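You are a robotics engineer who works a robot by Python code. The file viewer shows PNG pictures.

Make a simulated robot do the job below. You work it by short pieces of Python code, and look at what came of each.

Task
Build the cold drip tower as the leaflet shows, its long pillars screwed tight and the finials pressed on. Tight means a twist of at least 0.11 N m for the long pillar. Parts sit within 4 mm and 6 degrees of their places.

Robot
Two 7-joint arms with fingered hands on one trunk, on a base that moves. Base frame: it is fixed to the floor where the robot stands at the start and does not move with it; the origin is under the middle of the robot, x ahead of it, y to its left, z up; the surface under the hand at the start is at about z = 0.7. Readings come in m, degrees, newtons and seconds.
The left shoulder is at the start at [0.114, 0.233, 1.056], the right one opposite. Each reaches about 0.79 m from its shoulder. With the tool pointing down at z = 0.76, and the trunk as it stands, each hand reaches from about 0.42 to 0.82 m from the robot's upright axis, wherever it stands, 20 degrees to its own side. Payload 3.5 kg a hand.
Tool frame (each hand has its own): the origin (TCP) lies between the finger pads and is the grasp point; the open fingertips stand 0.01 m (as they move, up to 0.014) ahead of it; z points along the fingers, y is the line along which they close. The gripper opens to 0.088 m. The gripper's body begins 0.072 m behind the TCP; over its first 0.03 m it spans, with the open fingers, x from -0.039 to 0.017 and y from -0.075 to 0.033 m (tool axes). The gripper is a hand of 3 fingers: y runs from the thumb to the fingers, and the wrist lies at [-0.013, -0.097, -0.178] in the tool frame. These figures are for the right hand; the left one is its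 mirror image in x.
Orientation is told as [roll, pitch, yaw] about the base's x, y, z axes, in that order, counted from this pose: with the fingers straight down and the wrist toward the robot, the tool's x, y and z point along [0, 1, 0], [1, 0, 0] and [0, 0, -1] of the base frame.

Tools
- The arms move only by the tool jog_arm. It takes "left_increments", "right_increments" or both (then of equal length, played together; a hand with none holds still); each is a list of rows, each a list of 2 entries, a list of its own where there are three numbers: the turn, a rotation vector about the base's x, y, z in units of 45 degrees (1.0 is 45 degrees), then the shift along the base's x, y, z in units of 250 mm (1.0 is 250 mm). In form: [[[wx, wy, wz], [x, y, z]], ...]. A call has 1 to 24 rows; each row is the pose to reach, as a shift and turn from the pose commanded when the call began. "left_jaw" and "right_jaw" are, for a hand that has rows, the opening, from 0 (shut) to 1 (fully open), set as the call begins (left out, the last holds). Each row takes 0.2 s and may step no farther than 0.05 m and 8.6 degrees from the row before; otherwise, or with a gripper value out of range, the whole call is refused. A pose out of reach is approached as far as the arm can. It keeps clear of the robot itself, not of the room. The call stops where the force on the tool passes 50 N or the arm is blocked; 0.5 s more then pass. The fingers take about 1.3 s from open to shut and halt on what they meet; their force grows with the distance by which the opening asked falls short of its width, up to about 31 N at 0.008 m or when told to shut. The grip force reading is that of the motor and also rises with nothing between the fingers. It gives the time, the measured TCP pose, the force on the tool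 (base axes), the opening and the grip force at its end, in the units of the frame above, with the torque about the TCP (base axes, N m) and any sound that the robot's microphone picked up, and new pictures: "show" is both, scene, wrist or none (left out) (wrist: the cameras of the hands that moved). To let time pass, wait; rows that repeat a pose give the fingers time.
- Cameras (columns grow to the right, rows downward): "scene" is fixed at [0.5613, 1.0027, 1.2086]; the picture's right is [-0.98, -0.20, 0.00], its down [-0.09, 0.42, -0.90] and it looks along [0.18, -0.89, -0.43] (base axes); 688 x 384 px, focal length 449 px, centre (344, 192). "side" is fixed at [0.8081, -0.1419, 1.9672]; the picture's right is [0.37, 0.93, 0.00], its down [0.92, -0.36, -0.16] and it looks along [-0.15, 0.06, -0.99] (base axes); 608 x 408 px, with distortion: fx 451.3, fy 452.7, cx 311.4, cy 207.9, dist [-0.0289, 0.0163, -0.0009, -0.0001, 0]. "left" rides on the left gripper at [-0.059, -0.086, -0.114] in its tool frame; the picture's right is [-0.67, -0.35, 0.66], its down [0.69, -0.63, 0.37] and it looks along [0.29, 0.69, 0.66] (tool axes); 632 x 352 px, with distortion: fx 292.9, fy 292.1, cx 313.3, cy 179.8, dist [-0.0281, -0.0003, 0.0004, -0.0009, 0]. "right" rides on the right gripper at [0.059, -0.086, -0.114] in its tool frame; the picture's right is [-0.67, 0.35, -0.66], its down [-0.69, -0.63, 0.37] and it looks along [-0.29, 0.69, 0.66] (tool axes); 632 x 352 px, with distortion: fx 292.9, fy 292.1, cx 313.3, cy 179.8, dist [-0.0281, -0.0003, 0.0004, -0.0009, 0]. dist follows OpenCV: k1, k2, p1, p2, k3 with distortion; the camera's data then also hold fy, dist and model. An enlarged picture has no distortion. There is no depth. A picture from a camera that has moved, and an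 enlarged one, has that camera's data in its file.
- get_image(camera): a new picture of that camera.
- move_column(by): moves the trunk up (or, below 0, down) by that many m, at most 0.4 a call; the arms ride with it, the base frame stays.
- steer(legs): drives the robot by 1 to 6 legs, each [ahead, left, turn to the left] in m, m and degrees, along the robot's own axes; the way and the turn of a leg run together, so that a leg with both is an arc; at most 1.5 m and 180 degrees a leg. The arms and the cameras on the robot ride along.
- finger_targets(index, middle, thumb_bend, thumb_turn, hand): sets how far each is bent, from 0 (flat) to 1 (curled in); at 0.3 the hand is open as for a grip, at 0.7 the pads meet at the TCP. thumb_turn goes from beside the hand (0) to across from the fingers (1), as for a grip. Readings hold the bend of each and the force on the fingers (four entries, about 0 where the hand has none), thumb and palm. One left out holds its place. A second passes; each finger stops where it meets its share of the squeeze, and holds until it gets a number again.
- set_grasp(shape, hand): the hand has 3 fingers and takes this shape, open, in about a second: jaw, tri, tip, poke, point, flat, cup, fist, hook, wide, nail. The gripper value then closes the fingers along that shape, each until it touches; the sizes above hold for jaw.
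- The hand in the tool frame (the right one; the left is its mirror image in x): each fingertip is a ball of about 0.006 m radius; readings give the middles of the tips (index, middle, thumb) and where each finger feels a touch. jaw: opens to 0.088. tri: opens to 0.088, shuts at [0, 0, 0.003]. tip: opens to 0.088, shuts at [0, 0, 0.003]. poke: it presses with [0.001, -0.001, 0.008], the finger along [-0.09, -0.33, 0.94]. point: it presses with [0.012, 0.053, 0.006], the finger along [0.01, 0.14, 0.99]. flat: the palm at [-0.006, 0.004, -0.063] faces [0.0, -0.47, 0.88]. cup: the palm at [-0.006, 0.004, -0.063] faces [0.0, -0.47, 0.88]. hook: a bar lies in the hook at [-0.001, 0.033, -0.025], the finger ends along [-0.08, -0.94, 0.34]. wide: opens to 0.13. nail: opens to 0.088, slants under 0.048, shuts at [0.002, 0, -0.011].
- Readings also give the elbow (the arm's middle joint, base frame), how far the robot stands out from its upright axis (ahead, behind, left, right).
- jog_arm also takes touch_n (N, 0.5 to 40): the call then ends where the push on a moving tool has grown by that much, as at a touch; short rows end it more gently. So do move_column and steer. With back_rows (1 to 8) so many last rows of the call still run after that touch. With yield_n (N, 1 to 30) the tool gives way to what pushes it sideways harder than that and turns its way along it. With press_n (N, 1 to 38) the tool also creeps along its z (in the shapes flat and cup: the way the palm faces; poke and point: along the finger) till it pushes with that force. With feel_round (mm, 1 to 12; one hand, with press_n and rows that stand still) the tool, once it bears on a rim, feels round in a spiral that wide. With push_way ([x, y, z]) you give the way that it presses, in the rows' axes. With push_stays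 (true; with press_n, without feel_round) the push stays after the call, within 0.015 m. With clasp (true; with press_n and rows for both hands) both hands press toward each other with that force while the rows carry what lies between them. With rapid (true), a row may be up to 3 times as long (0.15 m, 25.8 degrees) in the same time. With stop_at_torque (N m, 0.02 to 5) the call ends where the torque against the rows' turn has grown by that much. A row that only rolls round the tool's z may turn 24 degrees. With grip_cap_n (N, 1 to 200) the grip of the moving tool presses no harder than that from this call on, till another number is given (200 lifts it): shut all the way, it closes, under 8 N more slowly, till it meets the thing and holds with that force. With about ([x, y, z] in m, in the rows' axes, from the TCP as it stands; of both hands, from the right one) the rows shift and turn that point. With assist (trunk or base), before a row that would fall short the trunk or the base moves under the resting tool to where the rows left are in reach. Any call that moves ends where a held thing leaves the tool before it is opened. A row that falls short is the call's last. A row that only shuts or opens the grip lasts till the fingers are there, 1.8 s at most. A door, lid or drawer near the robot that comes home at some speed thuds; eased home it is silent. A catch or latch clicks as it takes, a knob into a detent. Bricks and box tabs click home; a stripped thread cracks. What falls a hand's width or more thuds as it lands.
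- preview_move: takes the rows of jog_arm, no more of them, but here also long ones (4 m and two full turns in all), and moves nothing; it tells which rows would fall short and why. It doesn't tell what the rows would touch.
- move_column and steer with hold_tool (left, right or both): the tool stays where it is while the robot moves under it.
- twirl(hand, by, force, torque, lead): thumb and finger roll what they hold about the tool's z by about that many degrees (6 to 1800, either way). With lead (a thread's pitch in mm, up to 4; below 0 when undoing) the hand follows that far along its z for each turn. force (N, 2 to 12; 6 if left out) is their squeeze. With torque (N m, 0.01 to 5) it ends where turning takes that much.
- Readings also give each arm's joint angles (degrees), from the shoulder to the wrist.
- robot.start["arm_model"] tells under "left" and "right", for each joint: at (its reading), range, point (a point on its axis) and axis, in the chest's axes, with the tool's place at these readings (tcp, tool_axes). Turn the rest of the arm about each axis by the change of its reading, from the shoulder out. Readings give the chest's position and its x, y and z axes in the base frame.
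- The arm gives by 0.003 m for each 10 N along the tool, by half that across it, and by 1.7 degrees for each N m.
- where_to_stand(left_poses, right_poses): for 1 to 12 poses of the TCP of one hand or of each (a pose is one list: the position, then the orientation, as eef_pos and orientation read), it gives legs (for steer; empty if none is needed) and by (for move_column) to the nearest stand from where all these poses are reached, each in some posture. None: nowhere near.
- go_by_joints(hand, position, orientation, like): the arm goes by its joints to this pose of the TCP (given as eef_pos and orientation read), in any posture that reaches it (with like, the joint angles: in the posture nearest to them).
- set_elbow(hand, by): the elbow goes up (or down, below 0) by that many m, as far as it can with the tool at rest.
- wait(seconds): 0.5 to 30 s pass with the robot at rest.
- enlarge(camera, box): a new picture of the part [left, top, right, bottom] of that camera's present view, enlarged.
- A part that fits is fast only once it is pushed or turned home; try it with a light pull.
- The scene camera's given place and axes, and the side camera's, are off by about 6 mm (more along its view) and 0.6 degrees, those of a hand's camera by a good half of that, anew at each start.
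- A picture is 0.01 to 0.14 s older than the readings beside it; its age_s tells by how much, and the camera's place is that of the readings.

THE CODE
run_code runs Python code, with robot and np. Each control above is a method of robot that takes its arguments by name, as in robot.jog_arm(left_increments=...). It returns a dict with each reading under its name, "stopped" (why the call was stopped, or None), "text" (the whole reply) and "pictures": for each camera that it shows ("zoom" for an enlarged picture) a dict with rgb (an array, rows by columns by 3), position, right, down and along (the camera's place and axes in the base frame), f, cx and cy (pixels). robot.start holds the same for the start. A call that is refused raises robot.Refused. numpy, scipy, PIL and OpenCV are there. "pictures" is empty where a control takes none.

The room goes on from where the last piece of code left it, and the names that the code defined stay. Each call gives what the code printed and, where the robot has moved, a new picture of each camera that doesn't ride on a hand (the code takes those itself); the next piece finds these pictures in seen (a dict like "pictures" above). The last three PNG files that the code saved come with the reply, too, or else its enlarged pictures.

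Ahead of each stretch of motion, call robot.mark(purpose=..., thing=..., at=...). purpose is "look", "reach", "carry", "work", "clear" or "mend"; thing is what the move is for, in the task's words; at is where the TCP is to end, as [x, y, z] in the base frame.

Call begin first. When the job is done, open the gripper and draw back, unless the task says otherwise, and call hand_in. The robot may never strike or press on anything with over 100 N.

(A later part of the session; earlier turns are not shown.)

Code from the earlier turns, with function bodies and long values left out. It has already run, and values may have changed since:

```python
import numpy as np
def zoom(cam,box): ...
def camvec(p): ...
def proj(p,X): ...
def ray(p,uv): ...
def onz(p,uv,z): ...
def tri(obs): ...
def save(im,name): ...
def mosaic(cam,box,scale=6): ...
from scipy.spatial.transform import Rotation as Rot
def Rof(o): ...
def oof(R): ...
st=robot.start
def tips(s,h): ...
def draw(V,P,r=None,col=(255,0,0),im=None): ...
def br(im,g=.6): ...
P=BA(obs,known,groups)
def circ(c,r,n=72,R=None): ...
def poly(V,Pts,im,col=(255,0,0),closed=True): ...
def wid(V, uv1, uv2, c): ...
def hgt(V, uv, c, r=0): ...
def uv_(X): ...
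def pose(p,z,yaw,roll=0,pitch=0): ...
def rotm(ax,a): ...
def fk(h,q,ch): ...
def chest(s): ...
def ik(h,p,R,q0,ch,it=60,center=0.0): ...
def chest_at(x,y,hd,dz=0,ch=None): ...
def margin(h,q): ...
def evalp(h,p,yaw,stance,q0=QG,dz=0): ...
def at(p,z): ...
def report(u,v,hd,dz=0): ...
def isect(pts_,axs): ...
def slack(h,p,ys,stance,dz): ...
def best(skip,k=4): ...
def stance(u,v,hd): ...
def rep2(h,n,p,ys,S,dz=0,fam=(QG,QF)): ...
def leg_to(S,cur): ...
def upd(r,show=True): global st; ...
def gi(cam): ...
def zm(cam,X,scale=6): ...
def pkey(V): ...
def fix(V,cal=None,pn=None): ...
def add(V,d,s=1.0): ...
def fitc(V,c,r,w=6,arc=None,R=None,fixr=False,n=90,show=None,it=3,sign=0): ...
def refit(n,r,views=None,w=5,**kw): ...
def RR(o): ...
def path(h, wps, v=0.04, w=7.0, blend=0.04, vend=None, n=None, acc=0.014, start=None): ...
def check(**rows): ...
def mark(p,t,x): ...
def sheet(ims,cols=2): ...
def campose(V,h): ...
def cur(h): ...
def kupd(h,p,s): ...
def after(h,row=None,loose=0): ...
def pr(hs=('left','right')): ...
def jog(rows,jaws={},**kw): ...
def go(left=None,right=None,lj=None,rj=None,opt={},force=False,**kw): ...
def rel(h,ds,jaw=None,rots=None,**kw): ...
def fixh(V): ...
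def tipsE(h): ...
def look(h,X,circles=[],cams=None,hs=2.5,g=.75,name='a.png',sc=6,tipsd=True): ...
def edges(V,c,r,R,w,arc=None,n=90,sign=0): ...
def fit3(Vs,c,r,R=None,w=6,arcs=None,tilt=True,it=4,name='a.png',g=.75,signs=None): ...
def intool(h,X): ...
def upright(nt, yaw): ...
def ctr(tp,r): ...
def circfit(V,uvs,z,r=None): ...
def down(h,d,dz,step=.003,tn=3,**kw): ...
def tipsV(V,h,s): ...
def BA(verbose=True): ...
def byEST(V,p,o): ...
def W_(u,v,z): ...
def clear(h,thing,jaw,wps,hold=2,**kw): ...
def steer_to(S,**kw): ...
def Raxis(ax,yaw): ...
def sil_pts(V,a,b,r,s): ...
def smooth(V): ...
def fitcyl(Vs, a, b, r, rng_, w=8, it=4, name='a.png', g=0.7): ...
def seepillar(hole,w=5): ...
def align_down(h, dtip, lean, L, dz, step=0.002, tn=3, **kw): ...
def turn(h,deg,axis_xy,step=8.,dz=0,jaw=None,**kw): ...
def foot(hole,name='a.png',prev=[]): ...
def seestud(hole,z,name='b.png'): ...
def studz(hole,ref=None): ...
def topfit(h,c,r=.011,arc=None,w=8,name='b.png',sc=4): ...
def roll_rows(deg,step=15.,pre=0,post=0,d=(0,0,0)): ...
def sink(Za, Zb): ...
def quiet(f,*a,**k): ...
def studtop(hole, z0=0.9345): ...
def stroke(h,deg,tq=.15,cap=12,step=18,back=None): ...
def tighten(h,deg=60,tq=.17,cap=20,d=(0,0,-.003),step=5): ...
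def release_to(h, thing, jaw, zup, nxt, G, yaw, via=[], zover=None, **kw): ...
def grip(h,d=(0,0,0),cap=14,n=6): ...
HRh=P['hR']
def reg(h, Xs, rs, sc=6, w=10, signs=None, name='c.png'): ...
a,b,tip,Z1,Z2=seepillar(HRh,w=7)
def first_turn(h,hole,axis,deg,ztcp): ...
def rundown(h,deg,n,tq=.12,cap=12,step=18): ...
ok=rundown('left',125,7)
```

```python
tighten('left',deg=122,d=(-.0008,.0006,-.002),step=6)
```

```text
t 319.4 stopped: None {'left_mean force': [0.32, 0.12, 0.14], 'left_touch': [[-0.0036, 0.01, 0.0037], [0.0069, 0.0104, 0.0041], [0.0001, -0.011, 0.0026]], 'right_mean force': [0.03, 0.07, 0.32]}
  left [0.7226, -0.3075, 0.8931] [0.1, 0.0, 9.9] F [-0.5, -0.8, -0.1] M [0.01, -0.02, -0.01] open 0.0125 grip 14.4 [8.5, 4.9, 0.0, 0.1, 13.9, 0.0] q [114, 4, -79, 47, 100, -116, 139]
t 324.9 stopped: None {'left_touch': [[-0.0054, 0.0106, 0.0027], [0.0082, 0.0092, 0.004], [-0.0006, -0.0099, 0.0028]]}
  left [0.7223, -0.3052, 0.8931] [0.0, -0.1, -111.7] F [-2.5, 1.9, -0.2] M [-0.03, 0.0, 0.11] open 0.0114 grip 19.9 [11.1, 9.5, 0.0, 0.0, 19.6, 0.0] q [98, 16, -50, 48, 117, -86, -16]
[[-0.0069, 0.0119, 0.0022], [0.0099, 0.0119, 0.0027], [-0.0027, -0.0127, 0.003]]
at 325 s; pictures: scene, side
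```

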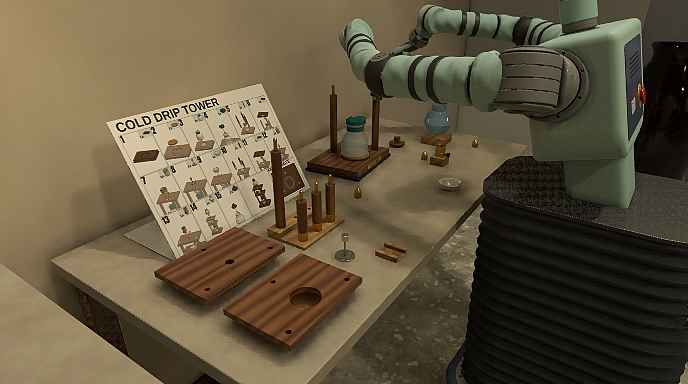

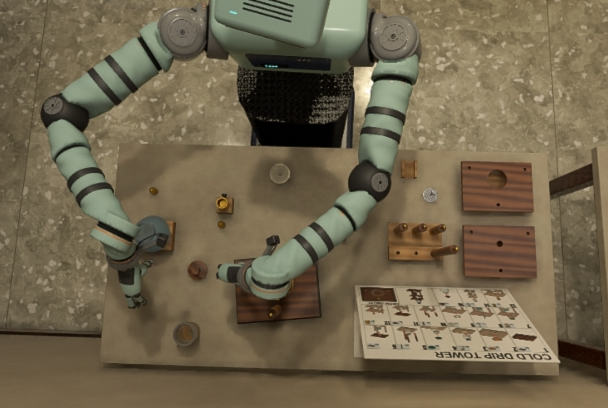

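```python
rows=roll_rows(-17,3); print(check(left=rows))
upd(robot.jog_arm(left_increments=rows,stop_at_torque=.065),False); pr(['left']); print(st['left_fingertips'])
```

```text
True
t 326.7 stopped: None {'left_touch': [[-0.0031, 0.0099, 0.0029], [0.0081, 0.0089, 0.0046], [-0.0009, -0.0108, 0.0028]]}
  left [0.7237, -0.306, 0.8939] [-0.3, 0.0, -128.6] F [-6.7, 7.3, -0.4] M [0.03, -0.01, 0.17] open 0.0109 grip 20.2 [13.6, 10.3, 0.0, 0.0, 23.8, 0.1] q [109, 4, -53, 12, 136, -100, -44]
[[-0.0045, 0.0126, 0.003], [0.0099, 0.0111, 0.0025], [-0.0031, -0.014, 0.0031]]
at 327 s; pictures: scene, side
```

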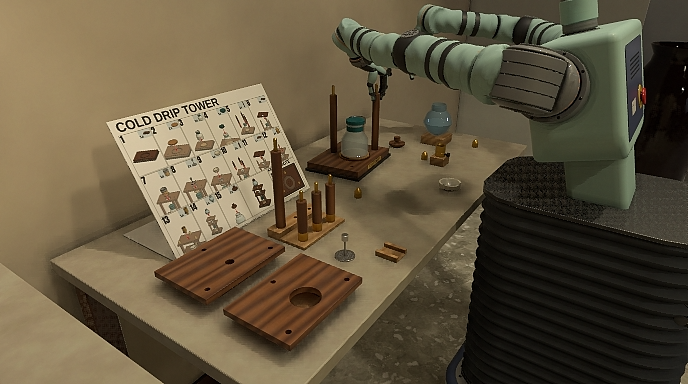

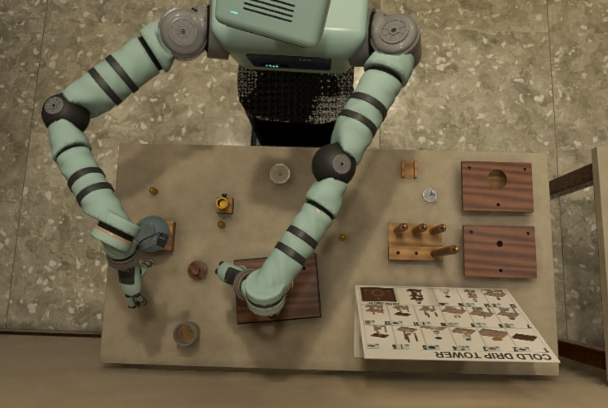

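```python
upd(robot.wait(seconds=.5),False); pr(['left'])
quiet(after,'left',None,[3,3,3])
assert st['left_moment'][2]>.125
p,R=cur('left'); p=at(HRh,p[2])
mark('clear','long pillar',at(p,.958))
rows=[[[0,0,0],[0,0,0]]]*2+path('left',[(at(p,.958),-90)],v=.03,acc=.02,vend=.03,w=8); print(check(left=rows))
jog({'left':rows},{'left':.42})
Rg=Rof([0,0,-23]); G=at(P['L3s'],.8845)-Rg@[.002,-.0005,0]
mark('reach','long pillar',G)
go(left=[(W_(.75,.25,.98),None,.08),(at(G,.972),-23,.03),(G,-23)])
cc=topfit('left',P['L3s'])
```

```text
t 327.2 stopped: None {'left_mean force': [-7.12, 8.62, -0.25], 'left_touch': [[-0.0032, 0.0102, 0.0035], [0.008, 0.0087, 0.0036], [-0.0025, -0.0107, 0.0027]], 'right_mean force': [-0.22, -0.09, -0.01]}
  left [0.7237, -0.306, 0.8939] [-0.3, 0.1, -128.6] F [-6.8, 8.2, 1.4] M [0.0, 0.03, 0.19] open 0.0109 grip 19.6 [13.7, 9.9, 0.0, 0.0, 24.1, 0.0] q [109, 4, -53, 12, 136, -100, -44]
True
t 331.2 stopped: None {}
  left [0.7225, -0.3036, 0.958] [0.4, -0.1, -90.3] F [0.4, -0.4, -0.1] M [-0.01, 0.0, 0.0] open 0.0354 grip 0.1 [0.0, 0.0, 0.0, 0.0, 0.0, 0.1] q [109, 27, -66, 63, 115, -74, 14]
  EST left [ 0.7232 -0.305   0.9578] [ 3.200e-01 -4.000e-02 -9.037e+01] innov [-1.   0.4 -0.4] sd [0.8 0.8 0.8]
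rows 19 t 335.9 stopped: None {}
  left [0.8621, 0.1888, 0.8835] [0.1, 0.0, -22.7] F [-0.9, -0.4, -0.2] M [0.01, -0.01, -0.02] open 0.0354 grip 0.1 [0.0, 0.0, 0.1, 0.0, 0.0, 0.0] q [82, 105, -74, 114, 90, -53, 57]
  EST left [0.8619 0.1894 0.884 ] [  0.04  -0.06 -22.79] innov [ 0.7 -0.6 -0.7] sd [0.9 0.9 0.9]
seen-expected [ 1.5 -0.1  0. ] in tool [  2.6   0.4 -11.3] res 1.38
at 336 s; pictures: scene, side, b.png
```

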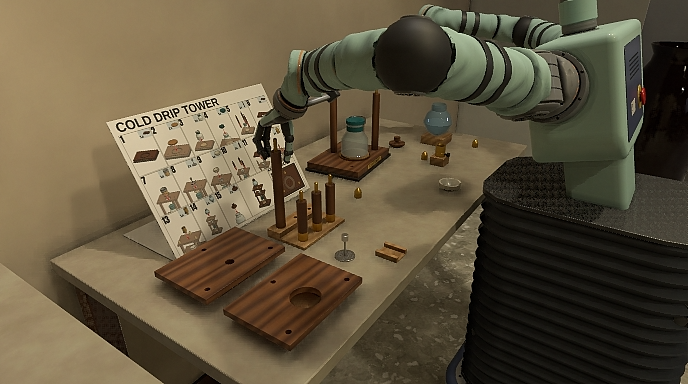

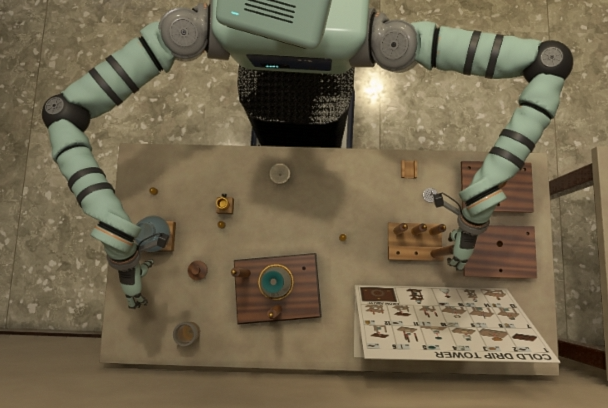

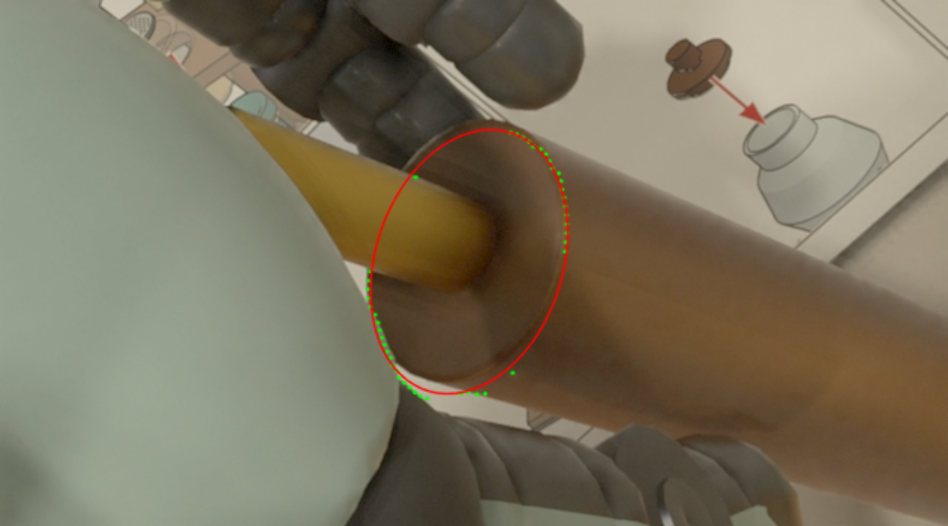

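```python
p,R=cur('left')
grip('left',R@[.0005,.0015,0],14,7)
print(ctr(st['left_fingertips'],.011))
p,R=cur('left')
V1=zm('scene',at(P['L3s'],.82),4.2); V2=fixh(zm('left',p-[0,0,.07],2.6))
a_,b_=fitcyl([V1,V2],at(P['L3s'],.7202),P['L3s'],.011,[(.05,.85),(.03,.8)])
ta,tb=intool('left',a_),intool('left',b_); print(ta,tb)
HLh=P['hL']
for y in (10,20,30,40):
    print(y,check(left=path('left',[(at(p,.95),None),(at(HLh,.95),y),(at(HLh,.895),y)])))
```

```text
t 337.6 stopped: None {'left_mean force': [0.08, 0.13, 0.15], 'left_touch': [[-0.0023, 0.0068, 0.0031], [0.0086, 0.0119, 0.0035], [0.0011, -0.0091, 0.0018]], 'right_mean force': [-0.08, -0.05, -0.04]}
  left [0.8627, 0.1899, 0.8838] [0.1, 0.0, -22.7] F [-0.5, -0.4, -0.3] M [0.0, -0.01, 0.02] open 0.0142 grip 14.1 [7.9, 6.0, 0.1, 0.0, 11.5, 0.0] q [82, 105, -74, 114, 90, -53, 57]
  EST left [0.8634 0.1892 0.884 ] [ 7.000e-02 -2.000e-02 -2.279e+01] innov [-0.2 -0.2  0. ] sd [0.7 0.7 0.7]
  tips [[-0.0049, 0.01, 0.0028], [0.011, 0.0134, 0.0034], [-0.0002, -0.013, 0.0019]]
[0.00552001 0.00014909 0.01433935]
axis [0.8612 0.1913 0.7202] [0.8654 0.1938 0.8953] res 0.76
[ 0.00091914 -0.00291582  0.16384451] [ 5.08466037e-03  5.42240260e-05 -1.12717802e-02]
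10 True
20 True
30 True
40 True
at 338 s; pictures: scene, side, a.png
```

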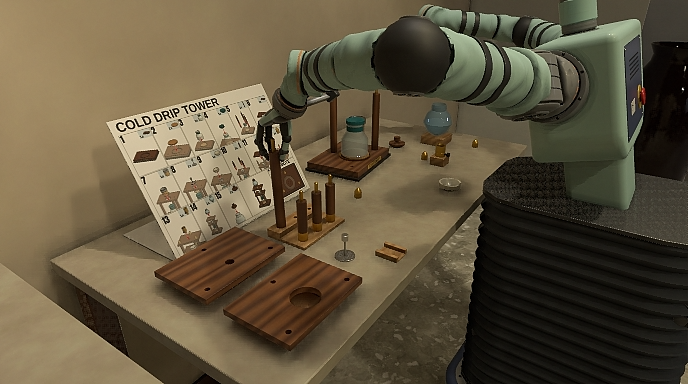

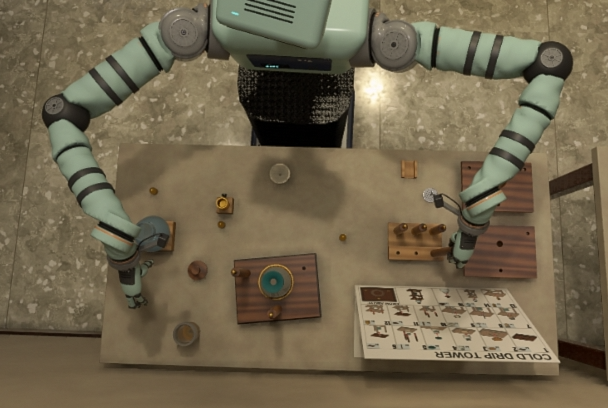

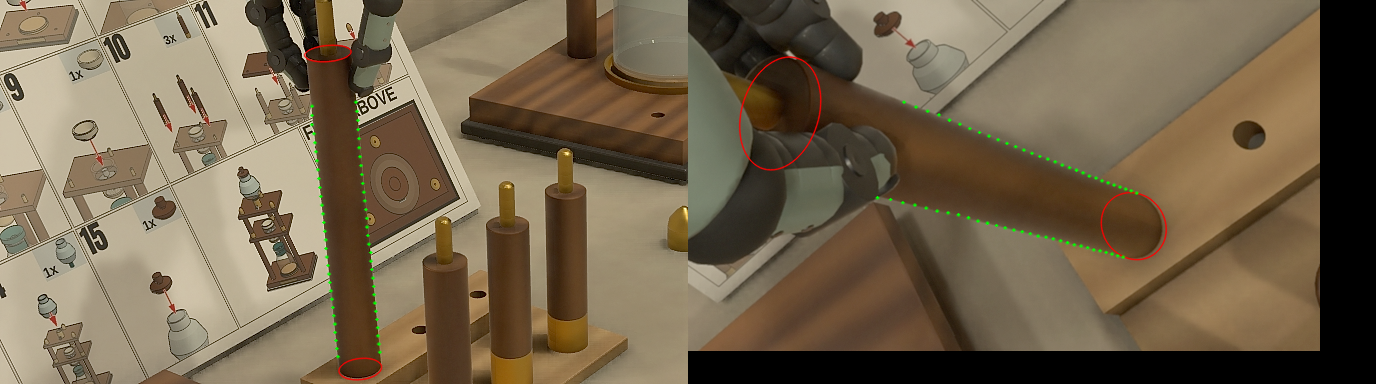

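```python
nt=(tb-ta)/np.linalg.norm(tb-ta); ttip=ta-nt*.013
mark('carry','long pillar',at(HLh,.90))
Ru=upright(nt,-23); pu=at(P['L3s'],.7072+.007)-Ru@ttip
go(left=[(pu,Ru)],opt=dict(n=4)); print(st['left_fingertips'],ctr(st['left_fingertips'],.011))
p,R=cur('left')
V1=zm('scene',at(P['L3s'],.82),4.2); V2=fixh(zm('left',p-[0,0,.07],2.6))
a_,b_=fitcyl([V1,V2],p+R@ta,p+R@tb,.011,[(.05,.85),(.03,.8)])
ta,tb=intool('left',a_),intool('left',b_); print(ta,tb)
```

```text
rows 4 t 338.8 stopped: None {'left_touch': [[-0.0025, 0.0065, 0.0031], [0.009, 0.0118, 0.0028], [0.0005, -0.0091, 0.0025]]}
  left [0.8613, 0.1861, 0.8915] [1.3, -0.8, -22.7] F [0.9, -0.2, -0.3] M [-0.02, -0.01, 0.01] open 0.0136 grip 14.2 [7.9, 6.1, 0.1, 0.0, 11.6, 0.0] q [83, 105, -74, 115, 89, -55, 59]
  EST left [0.8603 0.1869 0.8911] [  1.26  -0.85 -22.82] innov [ 0.9 -1.1  0.4] sd [0.6 0.6 0.6]
[[-0.0049, 0.01, 0.0028], [0.011, 0.0134, 0.0034], [-0.0002, -0.013, 0.0019]] [0.00552001 0.00014909 0.01433935]
axis [0.8612 0.1908 0.7273] [0.8623 0.1917 0.9025] res 0.61
[ 0.0003043  -0.00302887  0.16382932] [ 0.00541008  0.00018699 -0.01126267]
at 339 s; pictures: scene, side, a.png
```

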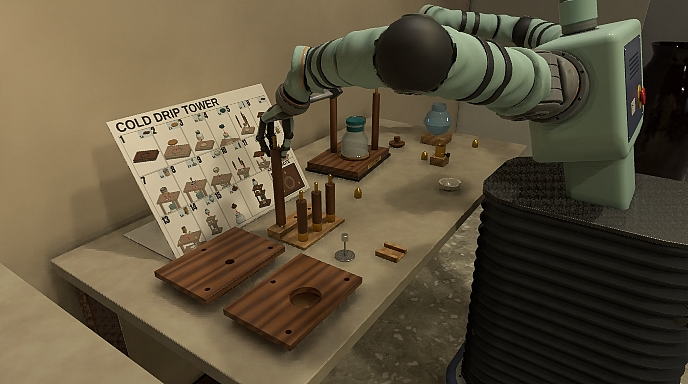

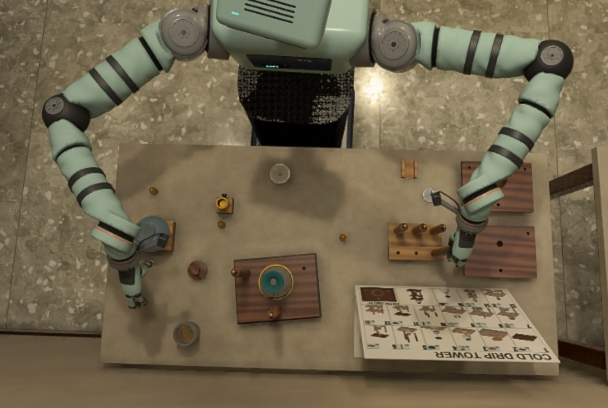

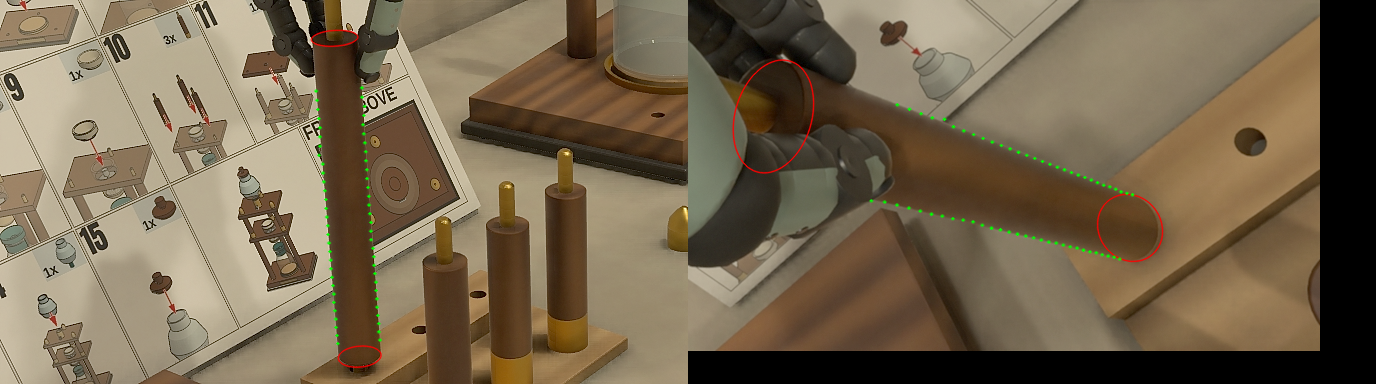

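```python
nt=(tb-ta)/np.linalg.norm(tb-ta); ttip=ta-nt*.013
Rg=upright(nt,25); tp=at(HLh,.7304+.006)-Rg@ttip; print(oof(Rg),tp)
go(left=[(at(p,.948),Ru,.02),(W_(.728,.33,.948),None,.06),(at(tp,.94),None,.02),(tp,Rg)],opt=dict(v=.034))
print(st['left_fingertips'])
a,b,tip,Z1,Z2=seepillar(HLh,w=7)
```

```text
[ 1.67030284 -1.0517687  24.98466775] [ 0.77077262 -0.16059622  0.91317885]
rows 16 t 342.2 stopped: stopped in row 16 (left hand): the held thing left the tool; the commanded pose is now the measured one {'stopped in row 16 (left hand)': 'the held thing left the tool; the commanded pose is now the measured one'}
  left [0.7718, -0.1578, 0.9293] [2.6, -1.2, 22.6] F [0.8, 0.5, 0.0] M [0.01, -0.05, 0.02] open 0.0 grip 3.9 [0.0, 0.1, 0.1, 0.1, 0.0, 0.0] q [123, 34, -95, 82, 122, -121, 159]
  EST left [ 0.7716 -0.158   0.9294] [ 2.47 -1.23 22.51] innov [ 0.9  2.7 16.3] sd [1.1 1.1 1.1]
[[-0.0049, 0.0056, 0.0037], [0.0091, 0.006, 0.0027], [0.0004, -0.0064, 0.0023]]
axis [ 0.7702 -0.1496  0.7657] [ 0.7739 -0.1517  0.9409] res 0.32
tip-hole [ 1.4  6.6 23.2] lean [  3.6  -2.1 175.2]
at 343 s; pictures: scene, side, b.png, a.png
```

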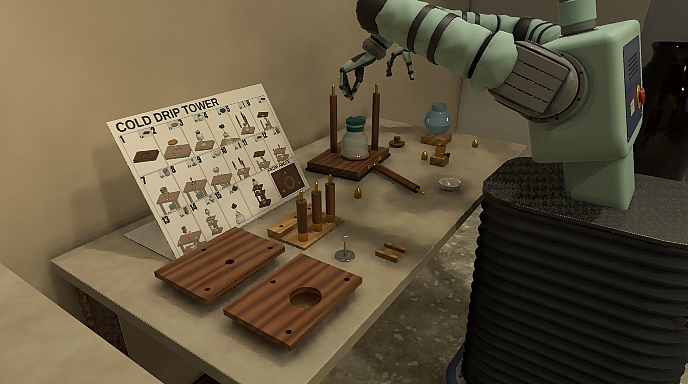

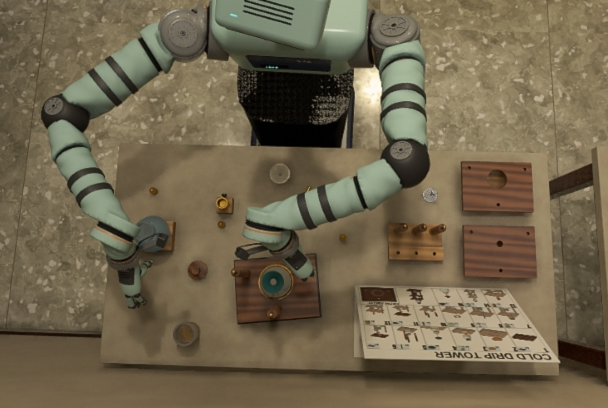

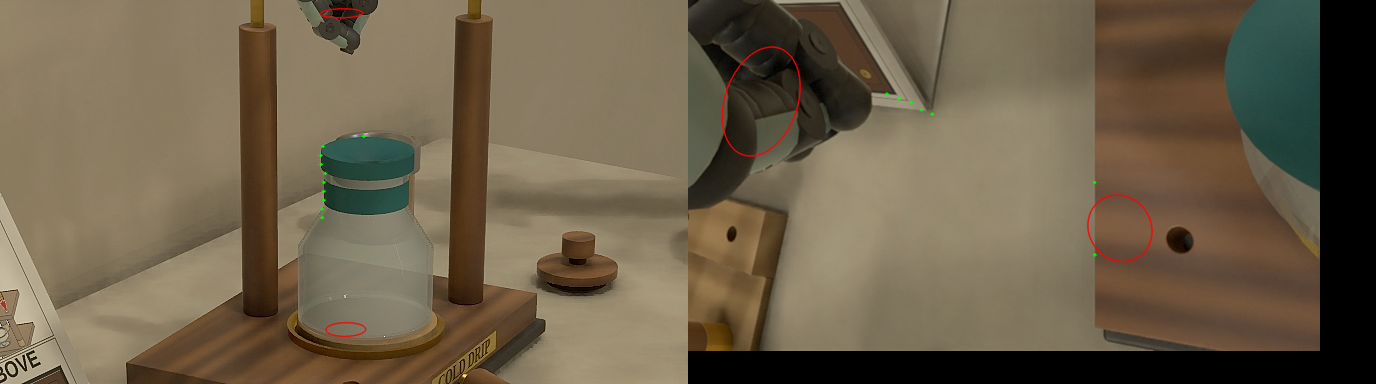

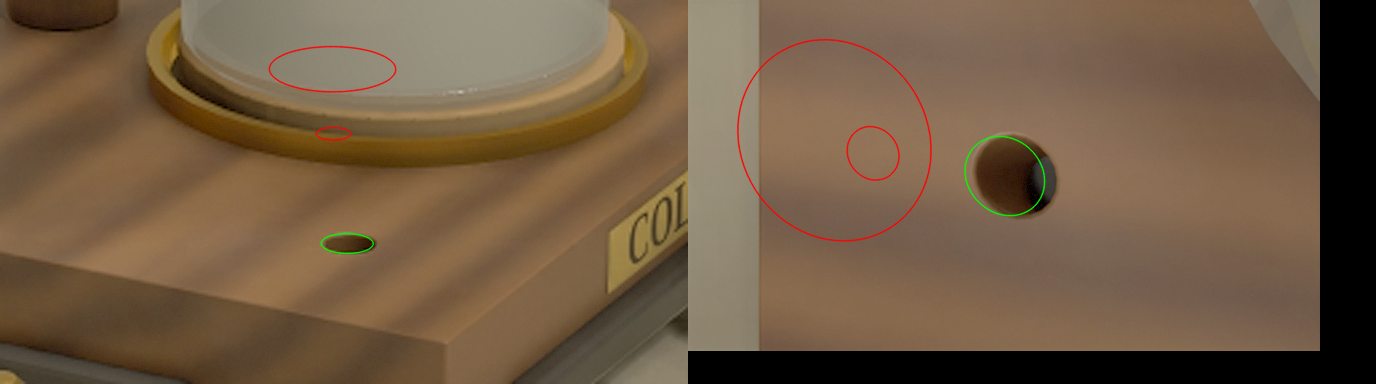

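```python
M1=mosaic('scene',[330,130,480,215]); save(M1,'a.png')
M2=mosaic('side',[200,150,360,330],scale=5); save(M2,'b.png')
save(sheet([gi('left')['rgb'],gi('right')['rgb']]),'c.png'); print(st['text'])
```

```text
time: 342.2
left_eef_pos: [0.7718, -0.1578, 0.9293]
left_orientation: [2.6, -1.2, 22.6]
left_wrist_force: [0.8, 0.5, 0.0]
left_moment: [0.01, -0.05, 0.02]
left_opening: 0.0
left_gripper_force: 3.9
left_shape: jaw
left_bend: [0.7, 0.7, 0.7, 1.0]
left_finger forces: [0.0, 0.1, 0.1, 0.1, 0.0, 0.0]
left_fingertips: [[-0.0049, 0.0056, 0.0037], [0.0091, 0.006, 0.0027], [0.0004, -0.0064, 0.0023]]
left_joint angles: [123.2, 33.7, -94.7, 82.3, 121.5, -120.7, 159.3]
left_elbow: [0.6679, 0.0942, 1.1622]
right_eef_pos: [0.6728, -0.504, 0.9206]
right_orientation: [0.1, -0.1, -29.5]
right_wrist_force: [0.3, 0.4, 0.1]
right_moment: [0.02, 0.01, 0.01]
right_opening: 0.0799
right_gripper_force: 0.1
right_shape: wide
right_bend: [0.34, 0.34, 0.33, 0.98]
right_finger forces: [0.0, 0.1, 0.1, 0.0, 0.0, 0.0]
right_fingertips: [[0.005, 0.0451, 0.0037], [-0.0092, 0.0454, 0.0039], [-0.0005, -0.0466, 0.0029]]
right_joint angles: [84.8, 72.8, -56.1, 92.1, 90.1, -83.1, 70.4]
right_elbow: [0.2967, -0.5033, 1.0662]
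left joints allow a turn about the tool's z of: [180.0, -30.0]
trunk travel left (down, up): [-0.134, 0.32]
robot x, y, heading: [0.2086, 0.0461, -24.8]
stands out: [0.719, 0.257, 0.309, 0.528]
chest position: [0.255, 0.0216, 1.0487]
chest axes: [[0.8726, -0.4064, -0.2709], [0.4224, 0.9064, 0.0008], [0.2452, -0.1152, 0.9626]]
stopped in row 16 (left hand): the held thing left the tool; the commanded pose is now the measured one
at 343 s; pictures: a.png, b.png, c.png
```

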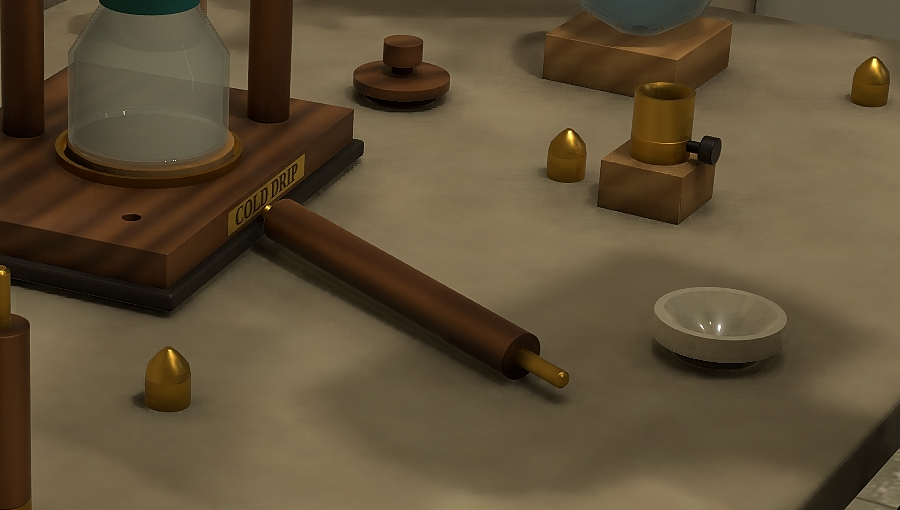

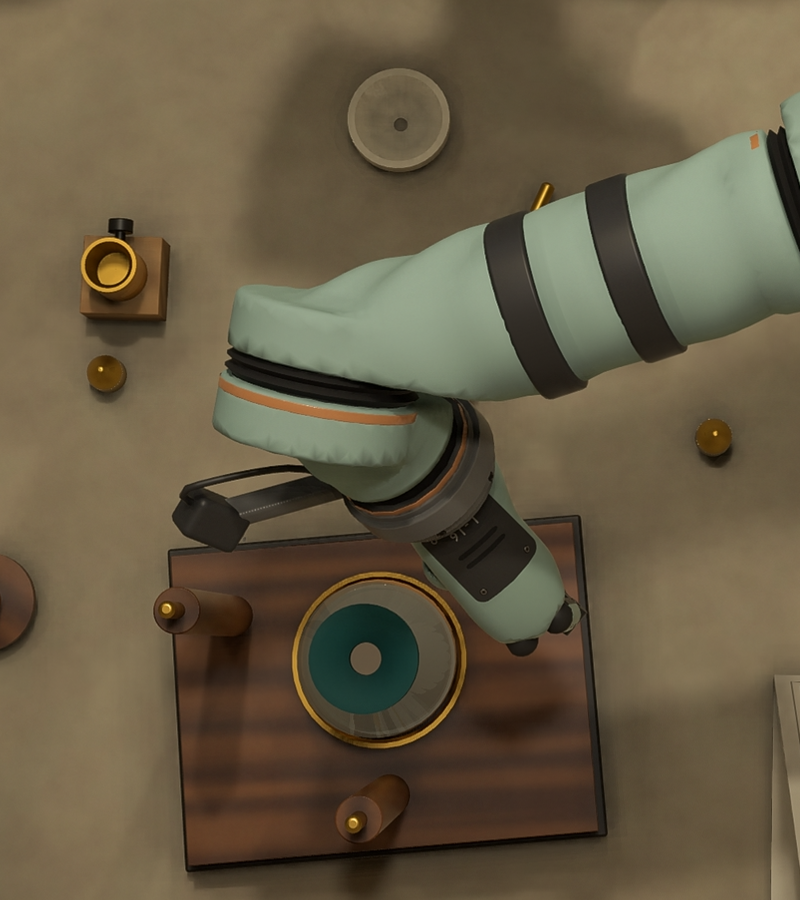

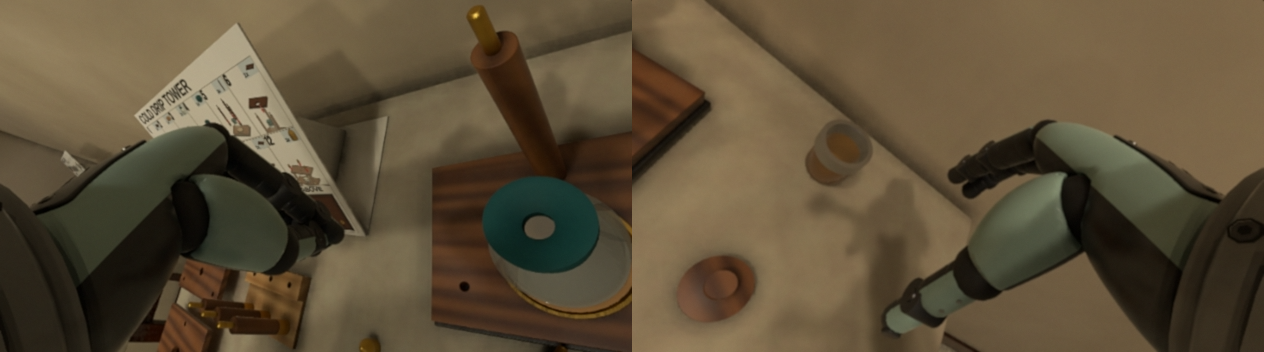

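```python
etop,e=tri([(fix(M1),(564,379)),(fix(M2),(548,188))]); print(etop,uv_(etop),e)
o_=fix(M1)['position']; dr=ray(fix(M1),(265,211)); ts=np.linspace(1,1.6,6001); Q=o_+np.outer(ts,dr); i=np.argmin(np.abs(np.linalg.norm(Q-etop,axis=1)-.2135)+(Q[:,0]<etop[0]+.05)*1+(Q[:,1]>-.1)*1); etip=Q[i]; print(etip,uv_(etip))
dd=(etip-etop)/np.linalg.norm(etip-etop); print(dd,np.degrees(np.arctan2(dd[1],dd[0])))
Rp=Rot.align_vectors([dd],[[0,0,1]])[0].as_matrix()
im=br(M1['rgb'],.7)
for s in (.0265,.2015): poly(fix(M1),circ(etop+dd*s,.011,R=Rp),im,(0,255,0))
save(im,'a.png')
def Rlie(dd,tilt):
    # pillar's thread direction dd = cos(tilt) x + sin(tilt) z of the tool
    up=np.array([0,0,1.]); up=up-dd*(up@dd); up/=np.linalg.norm(up); t=np.radians(tilt)
    z=dd*np.sin(t)-up*np.cos(t); x=dd*np.cos(t)+up*np.sin(t); return np.c_[x,np.cross(z,x),z]
def Rstand(az,tilt):
    t=np.radians(tilt); f=np.array([np.cos(np.radians(az)),np.sin(np.radians(az)),0]); dn=np.array([0,0,-1.])
    z=dn*np.sin(t)+f*np.cos(t); x=dn*np.cos(t)-f*np.sin(t); return np.c_[x,np.cross(z,x),z]
ch=chest(st)
for tilt in (25,35,45):
    Rg=Rlie(dd,tilt); G=etop+dd*.075
    q,e,pt=ik('left',G,Rg,[60,50,-40,110,90,-80,-20],ch,center=.3,it=80); print(tilt,q.round(),round(e,4),'elbow',pt[3].round(2),'wrist',pt[5].round(2))
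    for az in (-40,-60,-80,-100):
        q2,e,pt=ik('left',at(HLh,.865),Rstand(az,tilt),q,ch,center=.3,it=80); print('   ',az,q2.round(),round(e,4),'elbow',pt[3].round(2),'wrist',pt[5].round(2))
```

```text
[ 0.56164546 -0.05960379  0.71071881] [0.5407 0.1632 0.7107] [0.0008093683569121314, 0.0008093683569121741]
[ 0.71172006 -0.2114081   0.71601378] [0.738  0.0816 0.716 ]
[ 0.70282747 -0.71092801  0.02479732] -45.328289880508756
25 [ 44.  41. -45. 117.  80. -69. -37.] 0.0 elbow [0.62 0.29 0.84] wrist [0.64 0.   0.88]
    -40 [ 112.   30. -109.  107.   82. -130. -104.] 0.0 elbow [0.68 0.09 1.09] wrist [ 0.58 -0.12  0.93]
    -60 [ 37.   6. -26. 116.  -4. -90. 138.] 0.0 elbow [0.51 0.16 0.77] wrist [ 0.6  -0.06  0.93]
    -80 [ 36.  16. -20. 118.  19. -75. 119.] 0.0 elbow [0.54 0.21 0.77] wrist [ 0.64 -0.01  0.93]
    -100 [ 39.  26. -16. 112.  48. -61.  95.] 0.0 elbow [0.58 0.25 0.8 ] wrist [0.7  0.02 0.93]
35 [ 38.  41. -44. 121.  69. -61. -44.] 0.0 elbow [0.59 0.31 0.83] wrist [0.62 0.02 0.86]
    -40 [ 112.   33. -103.  106.   86. -126. -117.] 0.0 elbow [0.69 0.1  1.1 ] wrist [ 0.59 -0.13  0.96]
    -60 [  43.    5.  -25.  115.    8. -106.  138.] 0.0 elbow [0.53 0.14 0.78] wrist [ 0.61 -0.07  0.96]
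    -80 [ 41.  16. -20. 118.  27. -91. 120.] 0.0 elbow [0.56 0.19 0.79] wrist [ 0.65 -0.02  0.96]
    -100 [ 42.  24. -15. 113.  50. -77.  97.] 0.0 elbow [0.59 0.23 0.8 ] wrist [0.7  0.01 0.96]
45 [ 32.  41. -44. 123.  58. -51. -51.] 0.0 elbow [0.57 0.32 0.81] wrist [0.6  0.04 0.84]
    -40 [ 112.   34.  -99.  103.   93. -123. -129.] 0.0 elbow [0.69 0.1  1.1 ] wrist [ 0.6  -0.14  0.98]
    -60 [  48.    3.  -23.  112.   17. -120.  138.] 0.0 elbow [0.55 0.12 0.79] wrist [ 0.62 -0.09  0.98]
    -80 [  47.   15.  -20.  116.   34. -106.  122.] 0.0 elbow [0.58 0.17 0.8 ] wrist [ 0.65 -0.04  0.98]
    -100 [ 47.  21. -15. 112.  52. -92.  98.] 0.0 elbow [0.6  0.2  0.81] wrist [ 0.7  -0.01  0.98]
at 343 s; pictures: a.png
```

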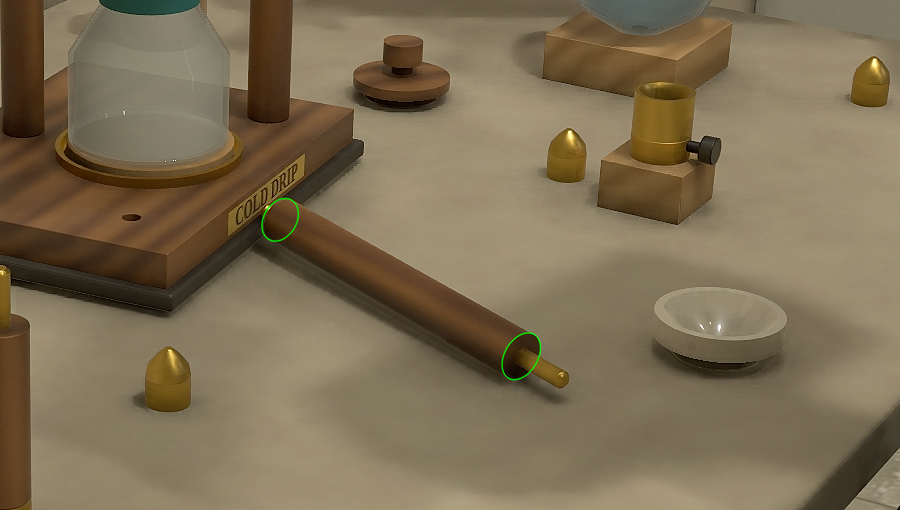

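```python
def mir(R): return R@np.diag([-1,-1,1.])
qc=st['right_joint angles']
def simpath(h,rows,q0=None,start=None,center=.03,pr_=True):
    p0,R0_=cur(h) if start is None else start; q=np.array(st[h+'_joint angles'] if q0 is None else q0,float); ch=chest(st); out=[]
    for r in rows:
        p=p0+np.array(r[1])*.25; R=Rot.from_rotvec(np.array(r[0])*np.pi/4).as_matrix()@R0_
        q,e,pt=ik(h,p,R,q,ch,it=14,center=center); out.append((q,e,pt,p,R))
    if pr_:
        for q_,e,pt,p,R in out[::3]+out[-1:]: print('   ',q_.round(),round(e,3),'elb',pt[3].round(2),'wr',pt[5].round(2),'tcp',p.round(2))
    return out
for tilt in (25,35):
    Rg=mir(Rlie(dd,tilt)); G=etop+dd*.07; print(tilt,oof(Rg))
    rows=path('right',[(G+[-.03,-.08,.2],None,.08),(G-Rg[:,2]*.07,Rg,.03),(G,Rg)]); print(len(rows),check(right=rows))
    out=simpath('right',rows)
    for az in (30,50,70):
        Rs=mir(Rstand(az,tilt)); rows=path('right',[(G+[0,0,.04],Rg,.03),(np.array([.64,-.12,.92]),None,.06),(at(HLh,.90),Rs)],start=(G,Rg)); print(' az',az,len(rows))
        simpath('right',rows,out[-1][0],(G,Rg))
```

```text
25 [-26.42092761   0.          44.67171012]
18 True
    [ 84.  73. -56.  93.  90. -83.  70.] 0.0 elb [ 0.3  -0.5   1.06] wr [ 0.58 -0.46  1.1 ] tcp [ 0.67 -0.49  0.92]
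    [ 84.  75. -57. 113.  86. -85.  75.] 0.0 elb [ 0.29 -0.51  1.07] wr [ 0.54 -0.38  1.09] tcp [ 0.64 -0.41  0.92]
    [ 87.  69. -59. 130.  83. -92.  81.] 0.0 elb [ 0.32 -0.5   1.06] wr [ 0.5  -0.28  1.08] tcp [ 0.61 -0.29  0.92]
    [  91.   54.  -66.  139.   78. -101.   85.] 0.0 elb [ 0.39 -0.46  1.05] wr [ 0.47 -0.19  1.06] tcp [ 0.59 -0.19  0.89]
    [ 84.  38. -77. 133.  59. -98.  73.] 0.0 elb [ 0.43 -0.41  0.97] wr [ 0.47 -0.13  0.97] tcp [ 0.59 -0.11  0.81]
    [ 78.  35. -85. 122.  43. -83.  61.] 0.0 elb [ 0.42 -0.4   0.93] wr [ 0.49 -0.12  0.89] tcp [ 0.61 -0.1   0.73]
    [ 76.  35. -86. 120.  39. -80.  59.] 0.0 elb [ 0.41 -0.4   0.93] wr [ 0.49 -0.13  0.88] tcp [ 0.61 -0.11  0.71]
 az 30 23
    [ 77.  35. -85. 121.  41. -81.  59.] 0.0 elb [ 0.42 -0.4   0.93] wr [ 0.49 -0.13  0.89] tcp [ 0.61 -0.11  0.72]
    [ 78.  40. -76. 128.  47. -84.  70.] 0.0 elb [ 0.41 -0.42  0.95] wr [ 0.49 -0.14  0.94] tcp [ 0.62 -0.11  0.79]
    [ 74.  42. -67. 132.  47. -86.  85.] 0.0 elb [ 0.39 -0.43  0.94] wr [ 0.49 -0.16  0.97] tcp [ 0.63 -0.11  0.83]
    [ 71.  41. -58. 134.  47. -92. 102.] 0.0 elb [ 0.38 -0.43  0.93] wr [ 0.48 -0.17  1.  ] tcp [ 0.63 -0.12  0.88]
    [ 66.  37. -51. 133.  43. -95. 117.] 0.0 elb [ 0.38 -0.42  0.9 ] wr [ 0.49 -0.17  1.01] tcp [ 0.66 -0.12  0.91]
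    [ 62.  31. -47. 127.  34. -95. 130.] 0.0 elb [ 0.38 -0.39  0.87] wr [ 0.51 -0.17  0.99] tcp [ 0.7  -0.14  0.91]
    [ 58.  23. -43. 117.  24. -91. 141.] 0.0 elb [ 0.38 -0.36  0.84] wr [ 0.55 -0.16  0.97] tcp [ 0.74 -0.15  0.9 ]
    [ 56.  17. -40. 110.  18. -89. 147.] 0.0 elb [ 0.39 -0.33  0.83] wr [ 0.57 -0.16  0.96] tcp [ 0.77 -0.16  0.9 ]
    [ 56.  16. -40. 110.  17. -89. 147.] 0.0 elb [ 0.39 -0.32  0.83] wr [ 0.58 -0.16  0.96] tcp [ 0.77 -0.16  0.9 ]
 az 50 21
    [ 77.  35. -85. 121.  41. -81.  59.] 0.0 elb [ 0.42 -0.4   0.93] wr [ 0.49 -0.13  0.89] tcp [ 0.61 -0.11  0.72]
    [ 79.  41. -75. 127.  50. -81.  68.] 0.0 elb [ 0.41 -0.42  0.96] wr [ 0.5  -0.15  0.95] tcp [ 0.62 -0.11  0.79]
    [ 77.  45. -65. 130.  53. -79.  81.] 0.0 elb [ 0.39 -0.44  0.96] wr [ 0.5  -0.18  0.99] tcp [ 0.63 -0.12  0.84]
    [ 74.  46. -56. 131.  55. -78.  96.] 0.0 elb [ 0.38 -0.45  0.96] wr [ 0.5  -0.19  1.02] tcp [ 0.64 -0.12  0.89]
    [ 69.  44. -49. 127.  51. -74. 108.] 0.0 elb [ 0.37 -0.44  0.93] wr [ 0.52 -0.21  1.02] tcp [ 0.67 -0.13  0.91]
    [ 63.  37. -44. 118.  42. -69. 118.] 0.0 elb [ 0.37 -0.42  0.89] wr [ 0.55 -0.22  0.99] tcp [ 0.72 -0.14  0.91]
    [ 59.  30. -40. 110.  35. -65. 126.] 0.0 elb [ 0.37 -0.39  0.86] wr [ 0.58 -0.22  0.97] tcp [ 0.76 -0.15  0.9 ]
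    [ 59.  29. -39. 108.  33. -64. 128.] 0.0 elb [ 0.37 -0.38  0.86] wr [ 0.59 -0.22  0.96] tcp [ 0.77 -0.16  0.9 ]
 az 70 20
    [ 77.  35. -85. 121.  41. -81.  59.] 0.0 elb [ 0.42 -0.4   0.93] wr [ 0.49 -0.13  0.89] tcp [ 0.61 -0.11  0.72]
    [ 81.  41. -75. 126.  53. -79.  65.] 0.0 elb [ 0.41 -0.42  0.97] wr [ 0.51 -0.15  0.95] tcp [ 0.62 -0.11  0.79]
    [ 80.  47. -65. 127.  62. -71.  73.] 0.0 elb [ 0.39 -0.45  0.98] wr [ 0.52 -0.19  1.  ] tcp [ 0.63 -0.12  0.85]
    [ 78.  50. -57. 125.  67. -64.  81.] 0.0 elb [ 0.38 -0.46  0.99] wr [ 0.53 -0.22  1.03] tcp [ 0.64 -0.12  0.9 ]
    [ 73.  49. -51. 118.  67. -55.  87.] 0.0 elb [ 0.37 -0.46  0.96] wr [ 0.56 -0.25  1.02] tcp [ 0.68 -0.13  0.91]
    [ 68.  43. -47. 106.  65. -45.  91.] 0.0 elb [ 0.37 -0.44  0.93] wr [ 0.6  -0.27  0.99] tcp [ 0.74 -0.15  0.91]
    [ 66.  39. -45.  99.  64. -40.  94.] 0.0 elb [ 0.38 -0.42  0.91] wr [ 0.62 -0.28  0.97] tcp [ 0.77 -0.16  0.9 ]
    [ 66.  38. -45.  98.  64. -40.  94.] 0.0 elb [ 0.38 -0.42  0.91] wr [ 0.62 -0.28  0.96] tcp [ 0.77 -0.16  0.9 ]
35 [-36.42092761   0.          44.67171012]
18 True
    [ 84.  73. -56.  93.  89. -83.  71.] 0.0 elb [ 0.3  -0.5   1.06] wr [ 0.58 -0.46  1.1 ] tcp [ 0.67 -0.49  0.92]
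    [ 84.  74. -57. 115.  84. -86.  77.] 0.0 elb [ 0.29 -0.51  1.07] wr [ 0.54 -0.37  1.09] tcp [ 0.64 -0.4   0.92]
    [ 89.  67. -61. 133.  80. -97.  85.] 0.0 elb [ 0.33 -0.49  1.06] wr [ 0.49 -0.26  1.08] tcp [ 0.61 -0.29  0.92]
    [  94.   50.  -71.  141.   76. -111.   92.] 0.0 elb [ 0.41 -0.45  1.05] wr [ 0.46 -0.16  1.05] tcp [ 0.58 -0.18  0.89]
    [  87.   33.  -85.  134.   55. -110.   82.] 0.0 elb [ 0.45 -0.39  0.98] wr [ 0.45 -0.1   0.95] tcp [ 0.58 -0.11  0.8 ]
    [ 84.  30. -95. 123.  37. -93.  72.] 0.0 elb [ 0.44 -0.38  0.95] wr [ 0.47 -0.1   0.88] tcp [ 0.6  -0.1   0.73]
    [ 83.  31. -96. 120.  34. -89.  71.] 0.0 elb [ 0.44 -0.38  0.95] wr [ 0.47 -0.11  0.86] tcp [ 0.61 -0.11  0.71]
 az 30 23
    [ 84.  31. -95. 122.  35. -90.  71.] 0.0 elb [ 0.44 -0.38  0.95] wr [ 0.47 -0.11  0.87] tcp [ 0.61 -0.11  0.72]
    [ 85.  36. -85. 129.  43. -95.  80.] 0.0 elb [ 0.43 -0.4   0.97] wr [ 0.48 -0.12  0.93] tcp [ 0.62 -0.11  0.79]
    [  82.   38.  -75.  132.   47. -100.   95.] 0.0 elb [ 0.42 -0.41  0.97] wr [ 0.48 -0.13  0.97] tcp [ 0.63 -0.11  0.83]
    [  80.   38.  -65.  134.   51. -107.  112.] 0.0 elb [ 0.42 -0.41  0.96] wr [ 0.48 -0.14  1.01] tcp [ 0.63 -0.12  0.88]
    [  76.   36.  -58.  132.   52. -110.  126.] 0.0 elb [ 0.42 -0.41  0.94] wr [ 0.49 -0.14  1.02] tcp [ 0.66 -0.12  0.91]
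    [  72.   32.  -53.  125.   46. -109.  138.] 0.0 elb [ 0.41 -0.39  0.92] wr [ 0.52 -0.15  1.01] tcp [ 0.7  -0.14  0.91]
    [  68.   26.  -49.  115.   38. -105.  149.] 0.0 elb [ 0.41 -0.37  0.89] wr [ 0.56 -0.15  1.  ] tcp [ 0.74 -0.15  0.9 ]
    [  66.   21.  -45.  109.   34. -102.  153.] 0.0 elb [ 0.42 -0.35  0.87] wr [ 0.59 -0.15  0.99] tcp [ 0.77 -0.16  0.9 ]
    [  65.   20.  -44.  108.   33. -102.  153.] 0.0 elb [ 0.42 -0.34  0.87] wr [ 0.59 -0.15  0.99] tcp [ 0.77 -0.16  0.9 ]
 az 50 21
    [ 84.  31. -95. 122.  35. -90.  71.] 0.0 elb [ 0.44 -0.38  0.95] wr [ 0.47 -0.11  0.87] tcp [ 0.61 -0.11  0.72]
    [ 86.  37. -85. 128.  45. -91.  79.] 0.0 elb [ 0.43 -0.41  0.98] wr [ 0.48 -0.13  0.94] tcp [ 0.62 -0.11  0.79]
    [ 85.  42. -74. 131.  51. -90.  91.] 0.0 elb [ 0.42 -0.43  0.99] wr [ 0.49 -0.15  0.99] tcp [ 0.63 -0.12  0.84]
    [ 84.  45. -64. 132.  56. -90. 105.] 0.0 elb [ 0.41 -0.44  0.99] wr [ 0.5  -0.17  1.03] tcp [ 0.64 -0.12  0.89]
    [ 80.  45. -58. 127.  55. -86. 116.] 0.0 elb [ 0.4  -0.44  0.98] wr [ 0.52 -0.18  1.03] tcp [ 0.67 -0.13  0.91]
    [ 74.  41. -53. 118.  49. -79. 126.] 0.0 elb [ 0.4  -0.43  0.94] wr [ 0.56 -0.2   1.01] tcp [ 0.72 -0.14  0.91]
    [ 70.  36. -49. 110.  44. -74. 133.] 0.0 elb [ 0.4  -0.41  0.92] wr [ 0.59 -0.21  1.  ] tcp [ 0.76 -0.15  0.9 ]
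    [ 70.  34. -48. 108.  43. -73. 135.] 0.0 elb [ 0.4  -0.41  0.91] wr [ 0.6  -0.21  0.99] tcp [ 0.77 -0.16  0.9 ]
 az 70 20
    [ 84.  31. -95. 122.  35. -89.  71.] 0.0 elb [ 0.44 -0.38  0.95] wr [ 0.47 -0.11  0.87] tcp [ 0.61 -0.11  0.72]
    [ 88.  38. -85. 128.  47. -88.  76.] 0.0 elb [ 0.43 -0.41  0.99] wr [ 0.49 -0.13  0.95] tcp [ 0.62 -0.11  0.79]
    [ 88.  45. -74. 130.  57. -80.  83.] 0.0 elb [ 0.42 -0.43  1.01] wr [ 0.5  -0.16  1.  ] tcp [ 0.63 -0.12  0.85]
    [ 88.  50. -65. 128.  64. -73.  91.] 0.0 elb [ 0.4  -0.45  1.02] wr [ 0.52 -0.19  1.04] tcp [ 0.64 -0.12  0.9 ]
    [ 83.  50. -59. 120.  65. -63.  96.] 0.0 elb [ 0.39 -0.46  1.  ] wr [ 0.55 -0.22  1.04] tcp [ 0.68 -0.13  0.91]
    [ 77.  46. -55. 107.  64. -52.  99.] 0.0 elb [ 0.39 -0.44  0.97] wr [ 0.6  -0.25  1.01] tcp [ 0.74 -0.15  0.91]
    [ 75.  42. -53. 100.  64. -46. 101.] 0.0 elb [ 0.39 -0.43  0.95] wr [ 0.62 -0.27  0.99] tcp [ 0.77 -0.16  0.9 ]
    [ 75.  42. -53.  99.  64. -46. 101.] 0.0 elb [ 0.39 -0.43  0.95] wr [ 0.63 -0.27  0.99] tcp [ 0.77 -0.16  0.9 ]
at 343 s; pictures: scene, side
```

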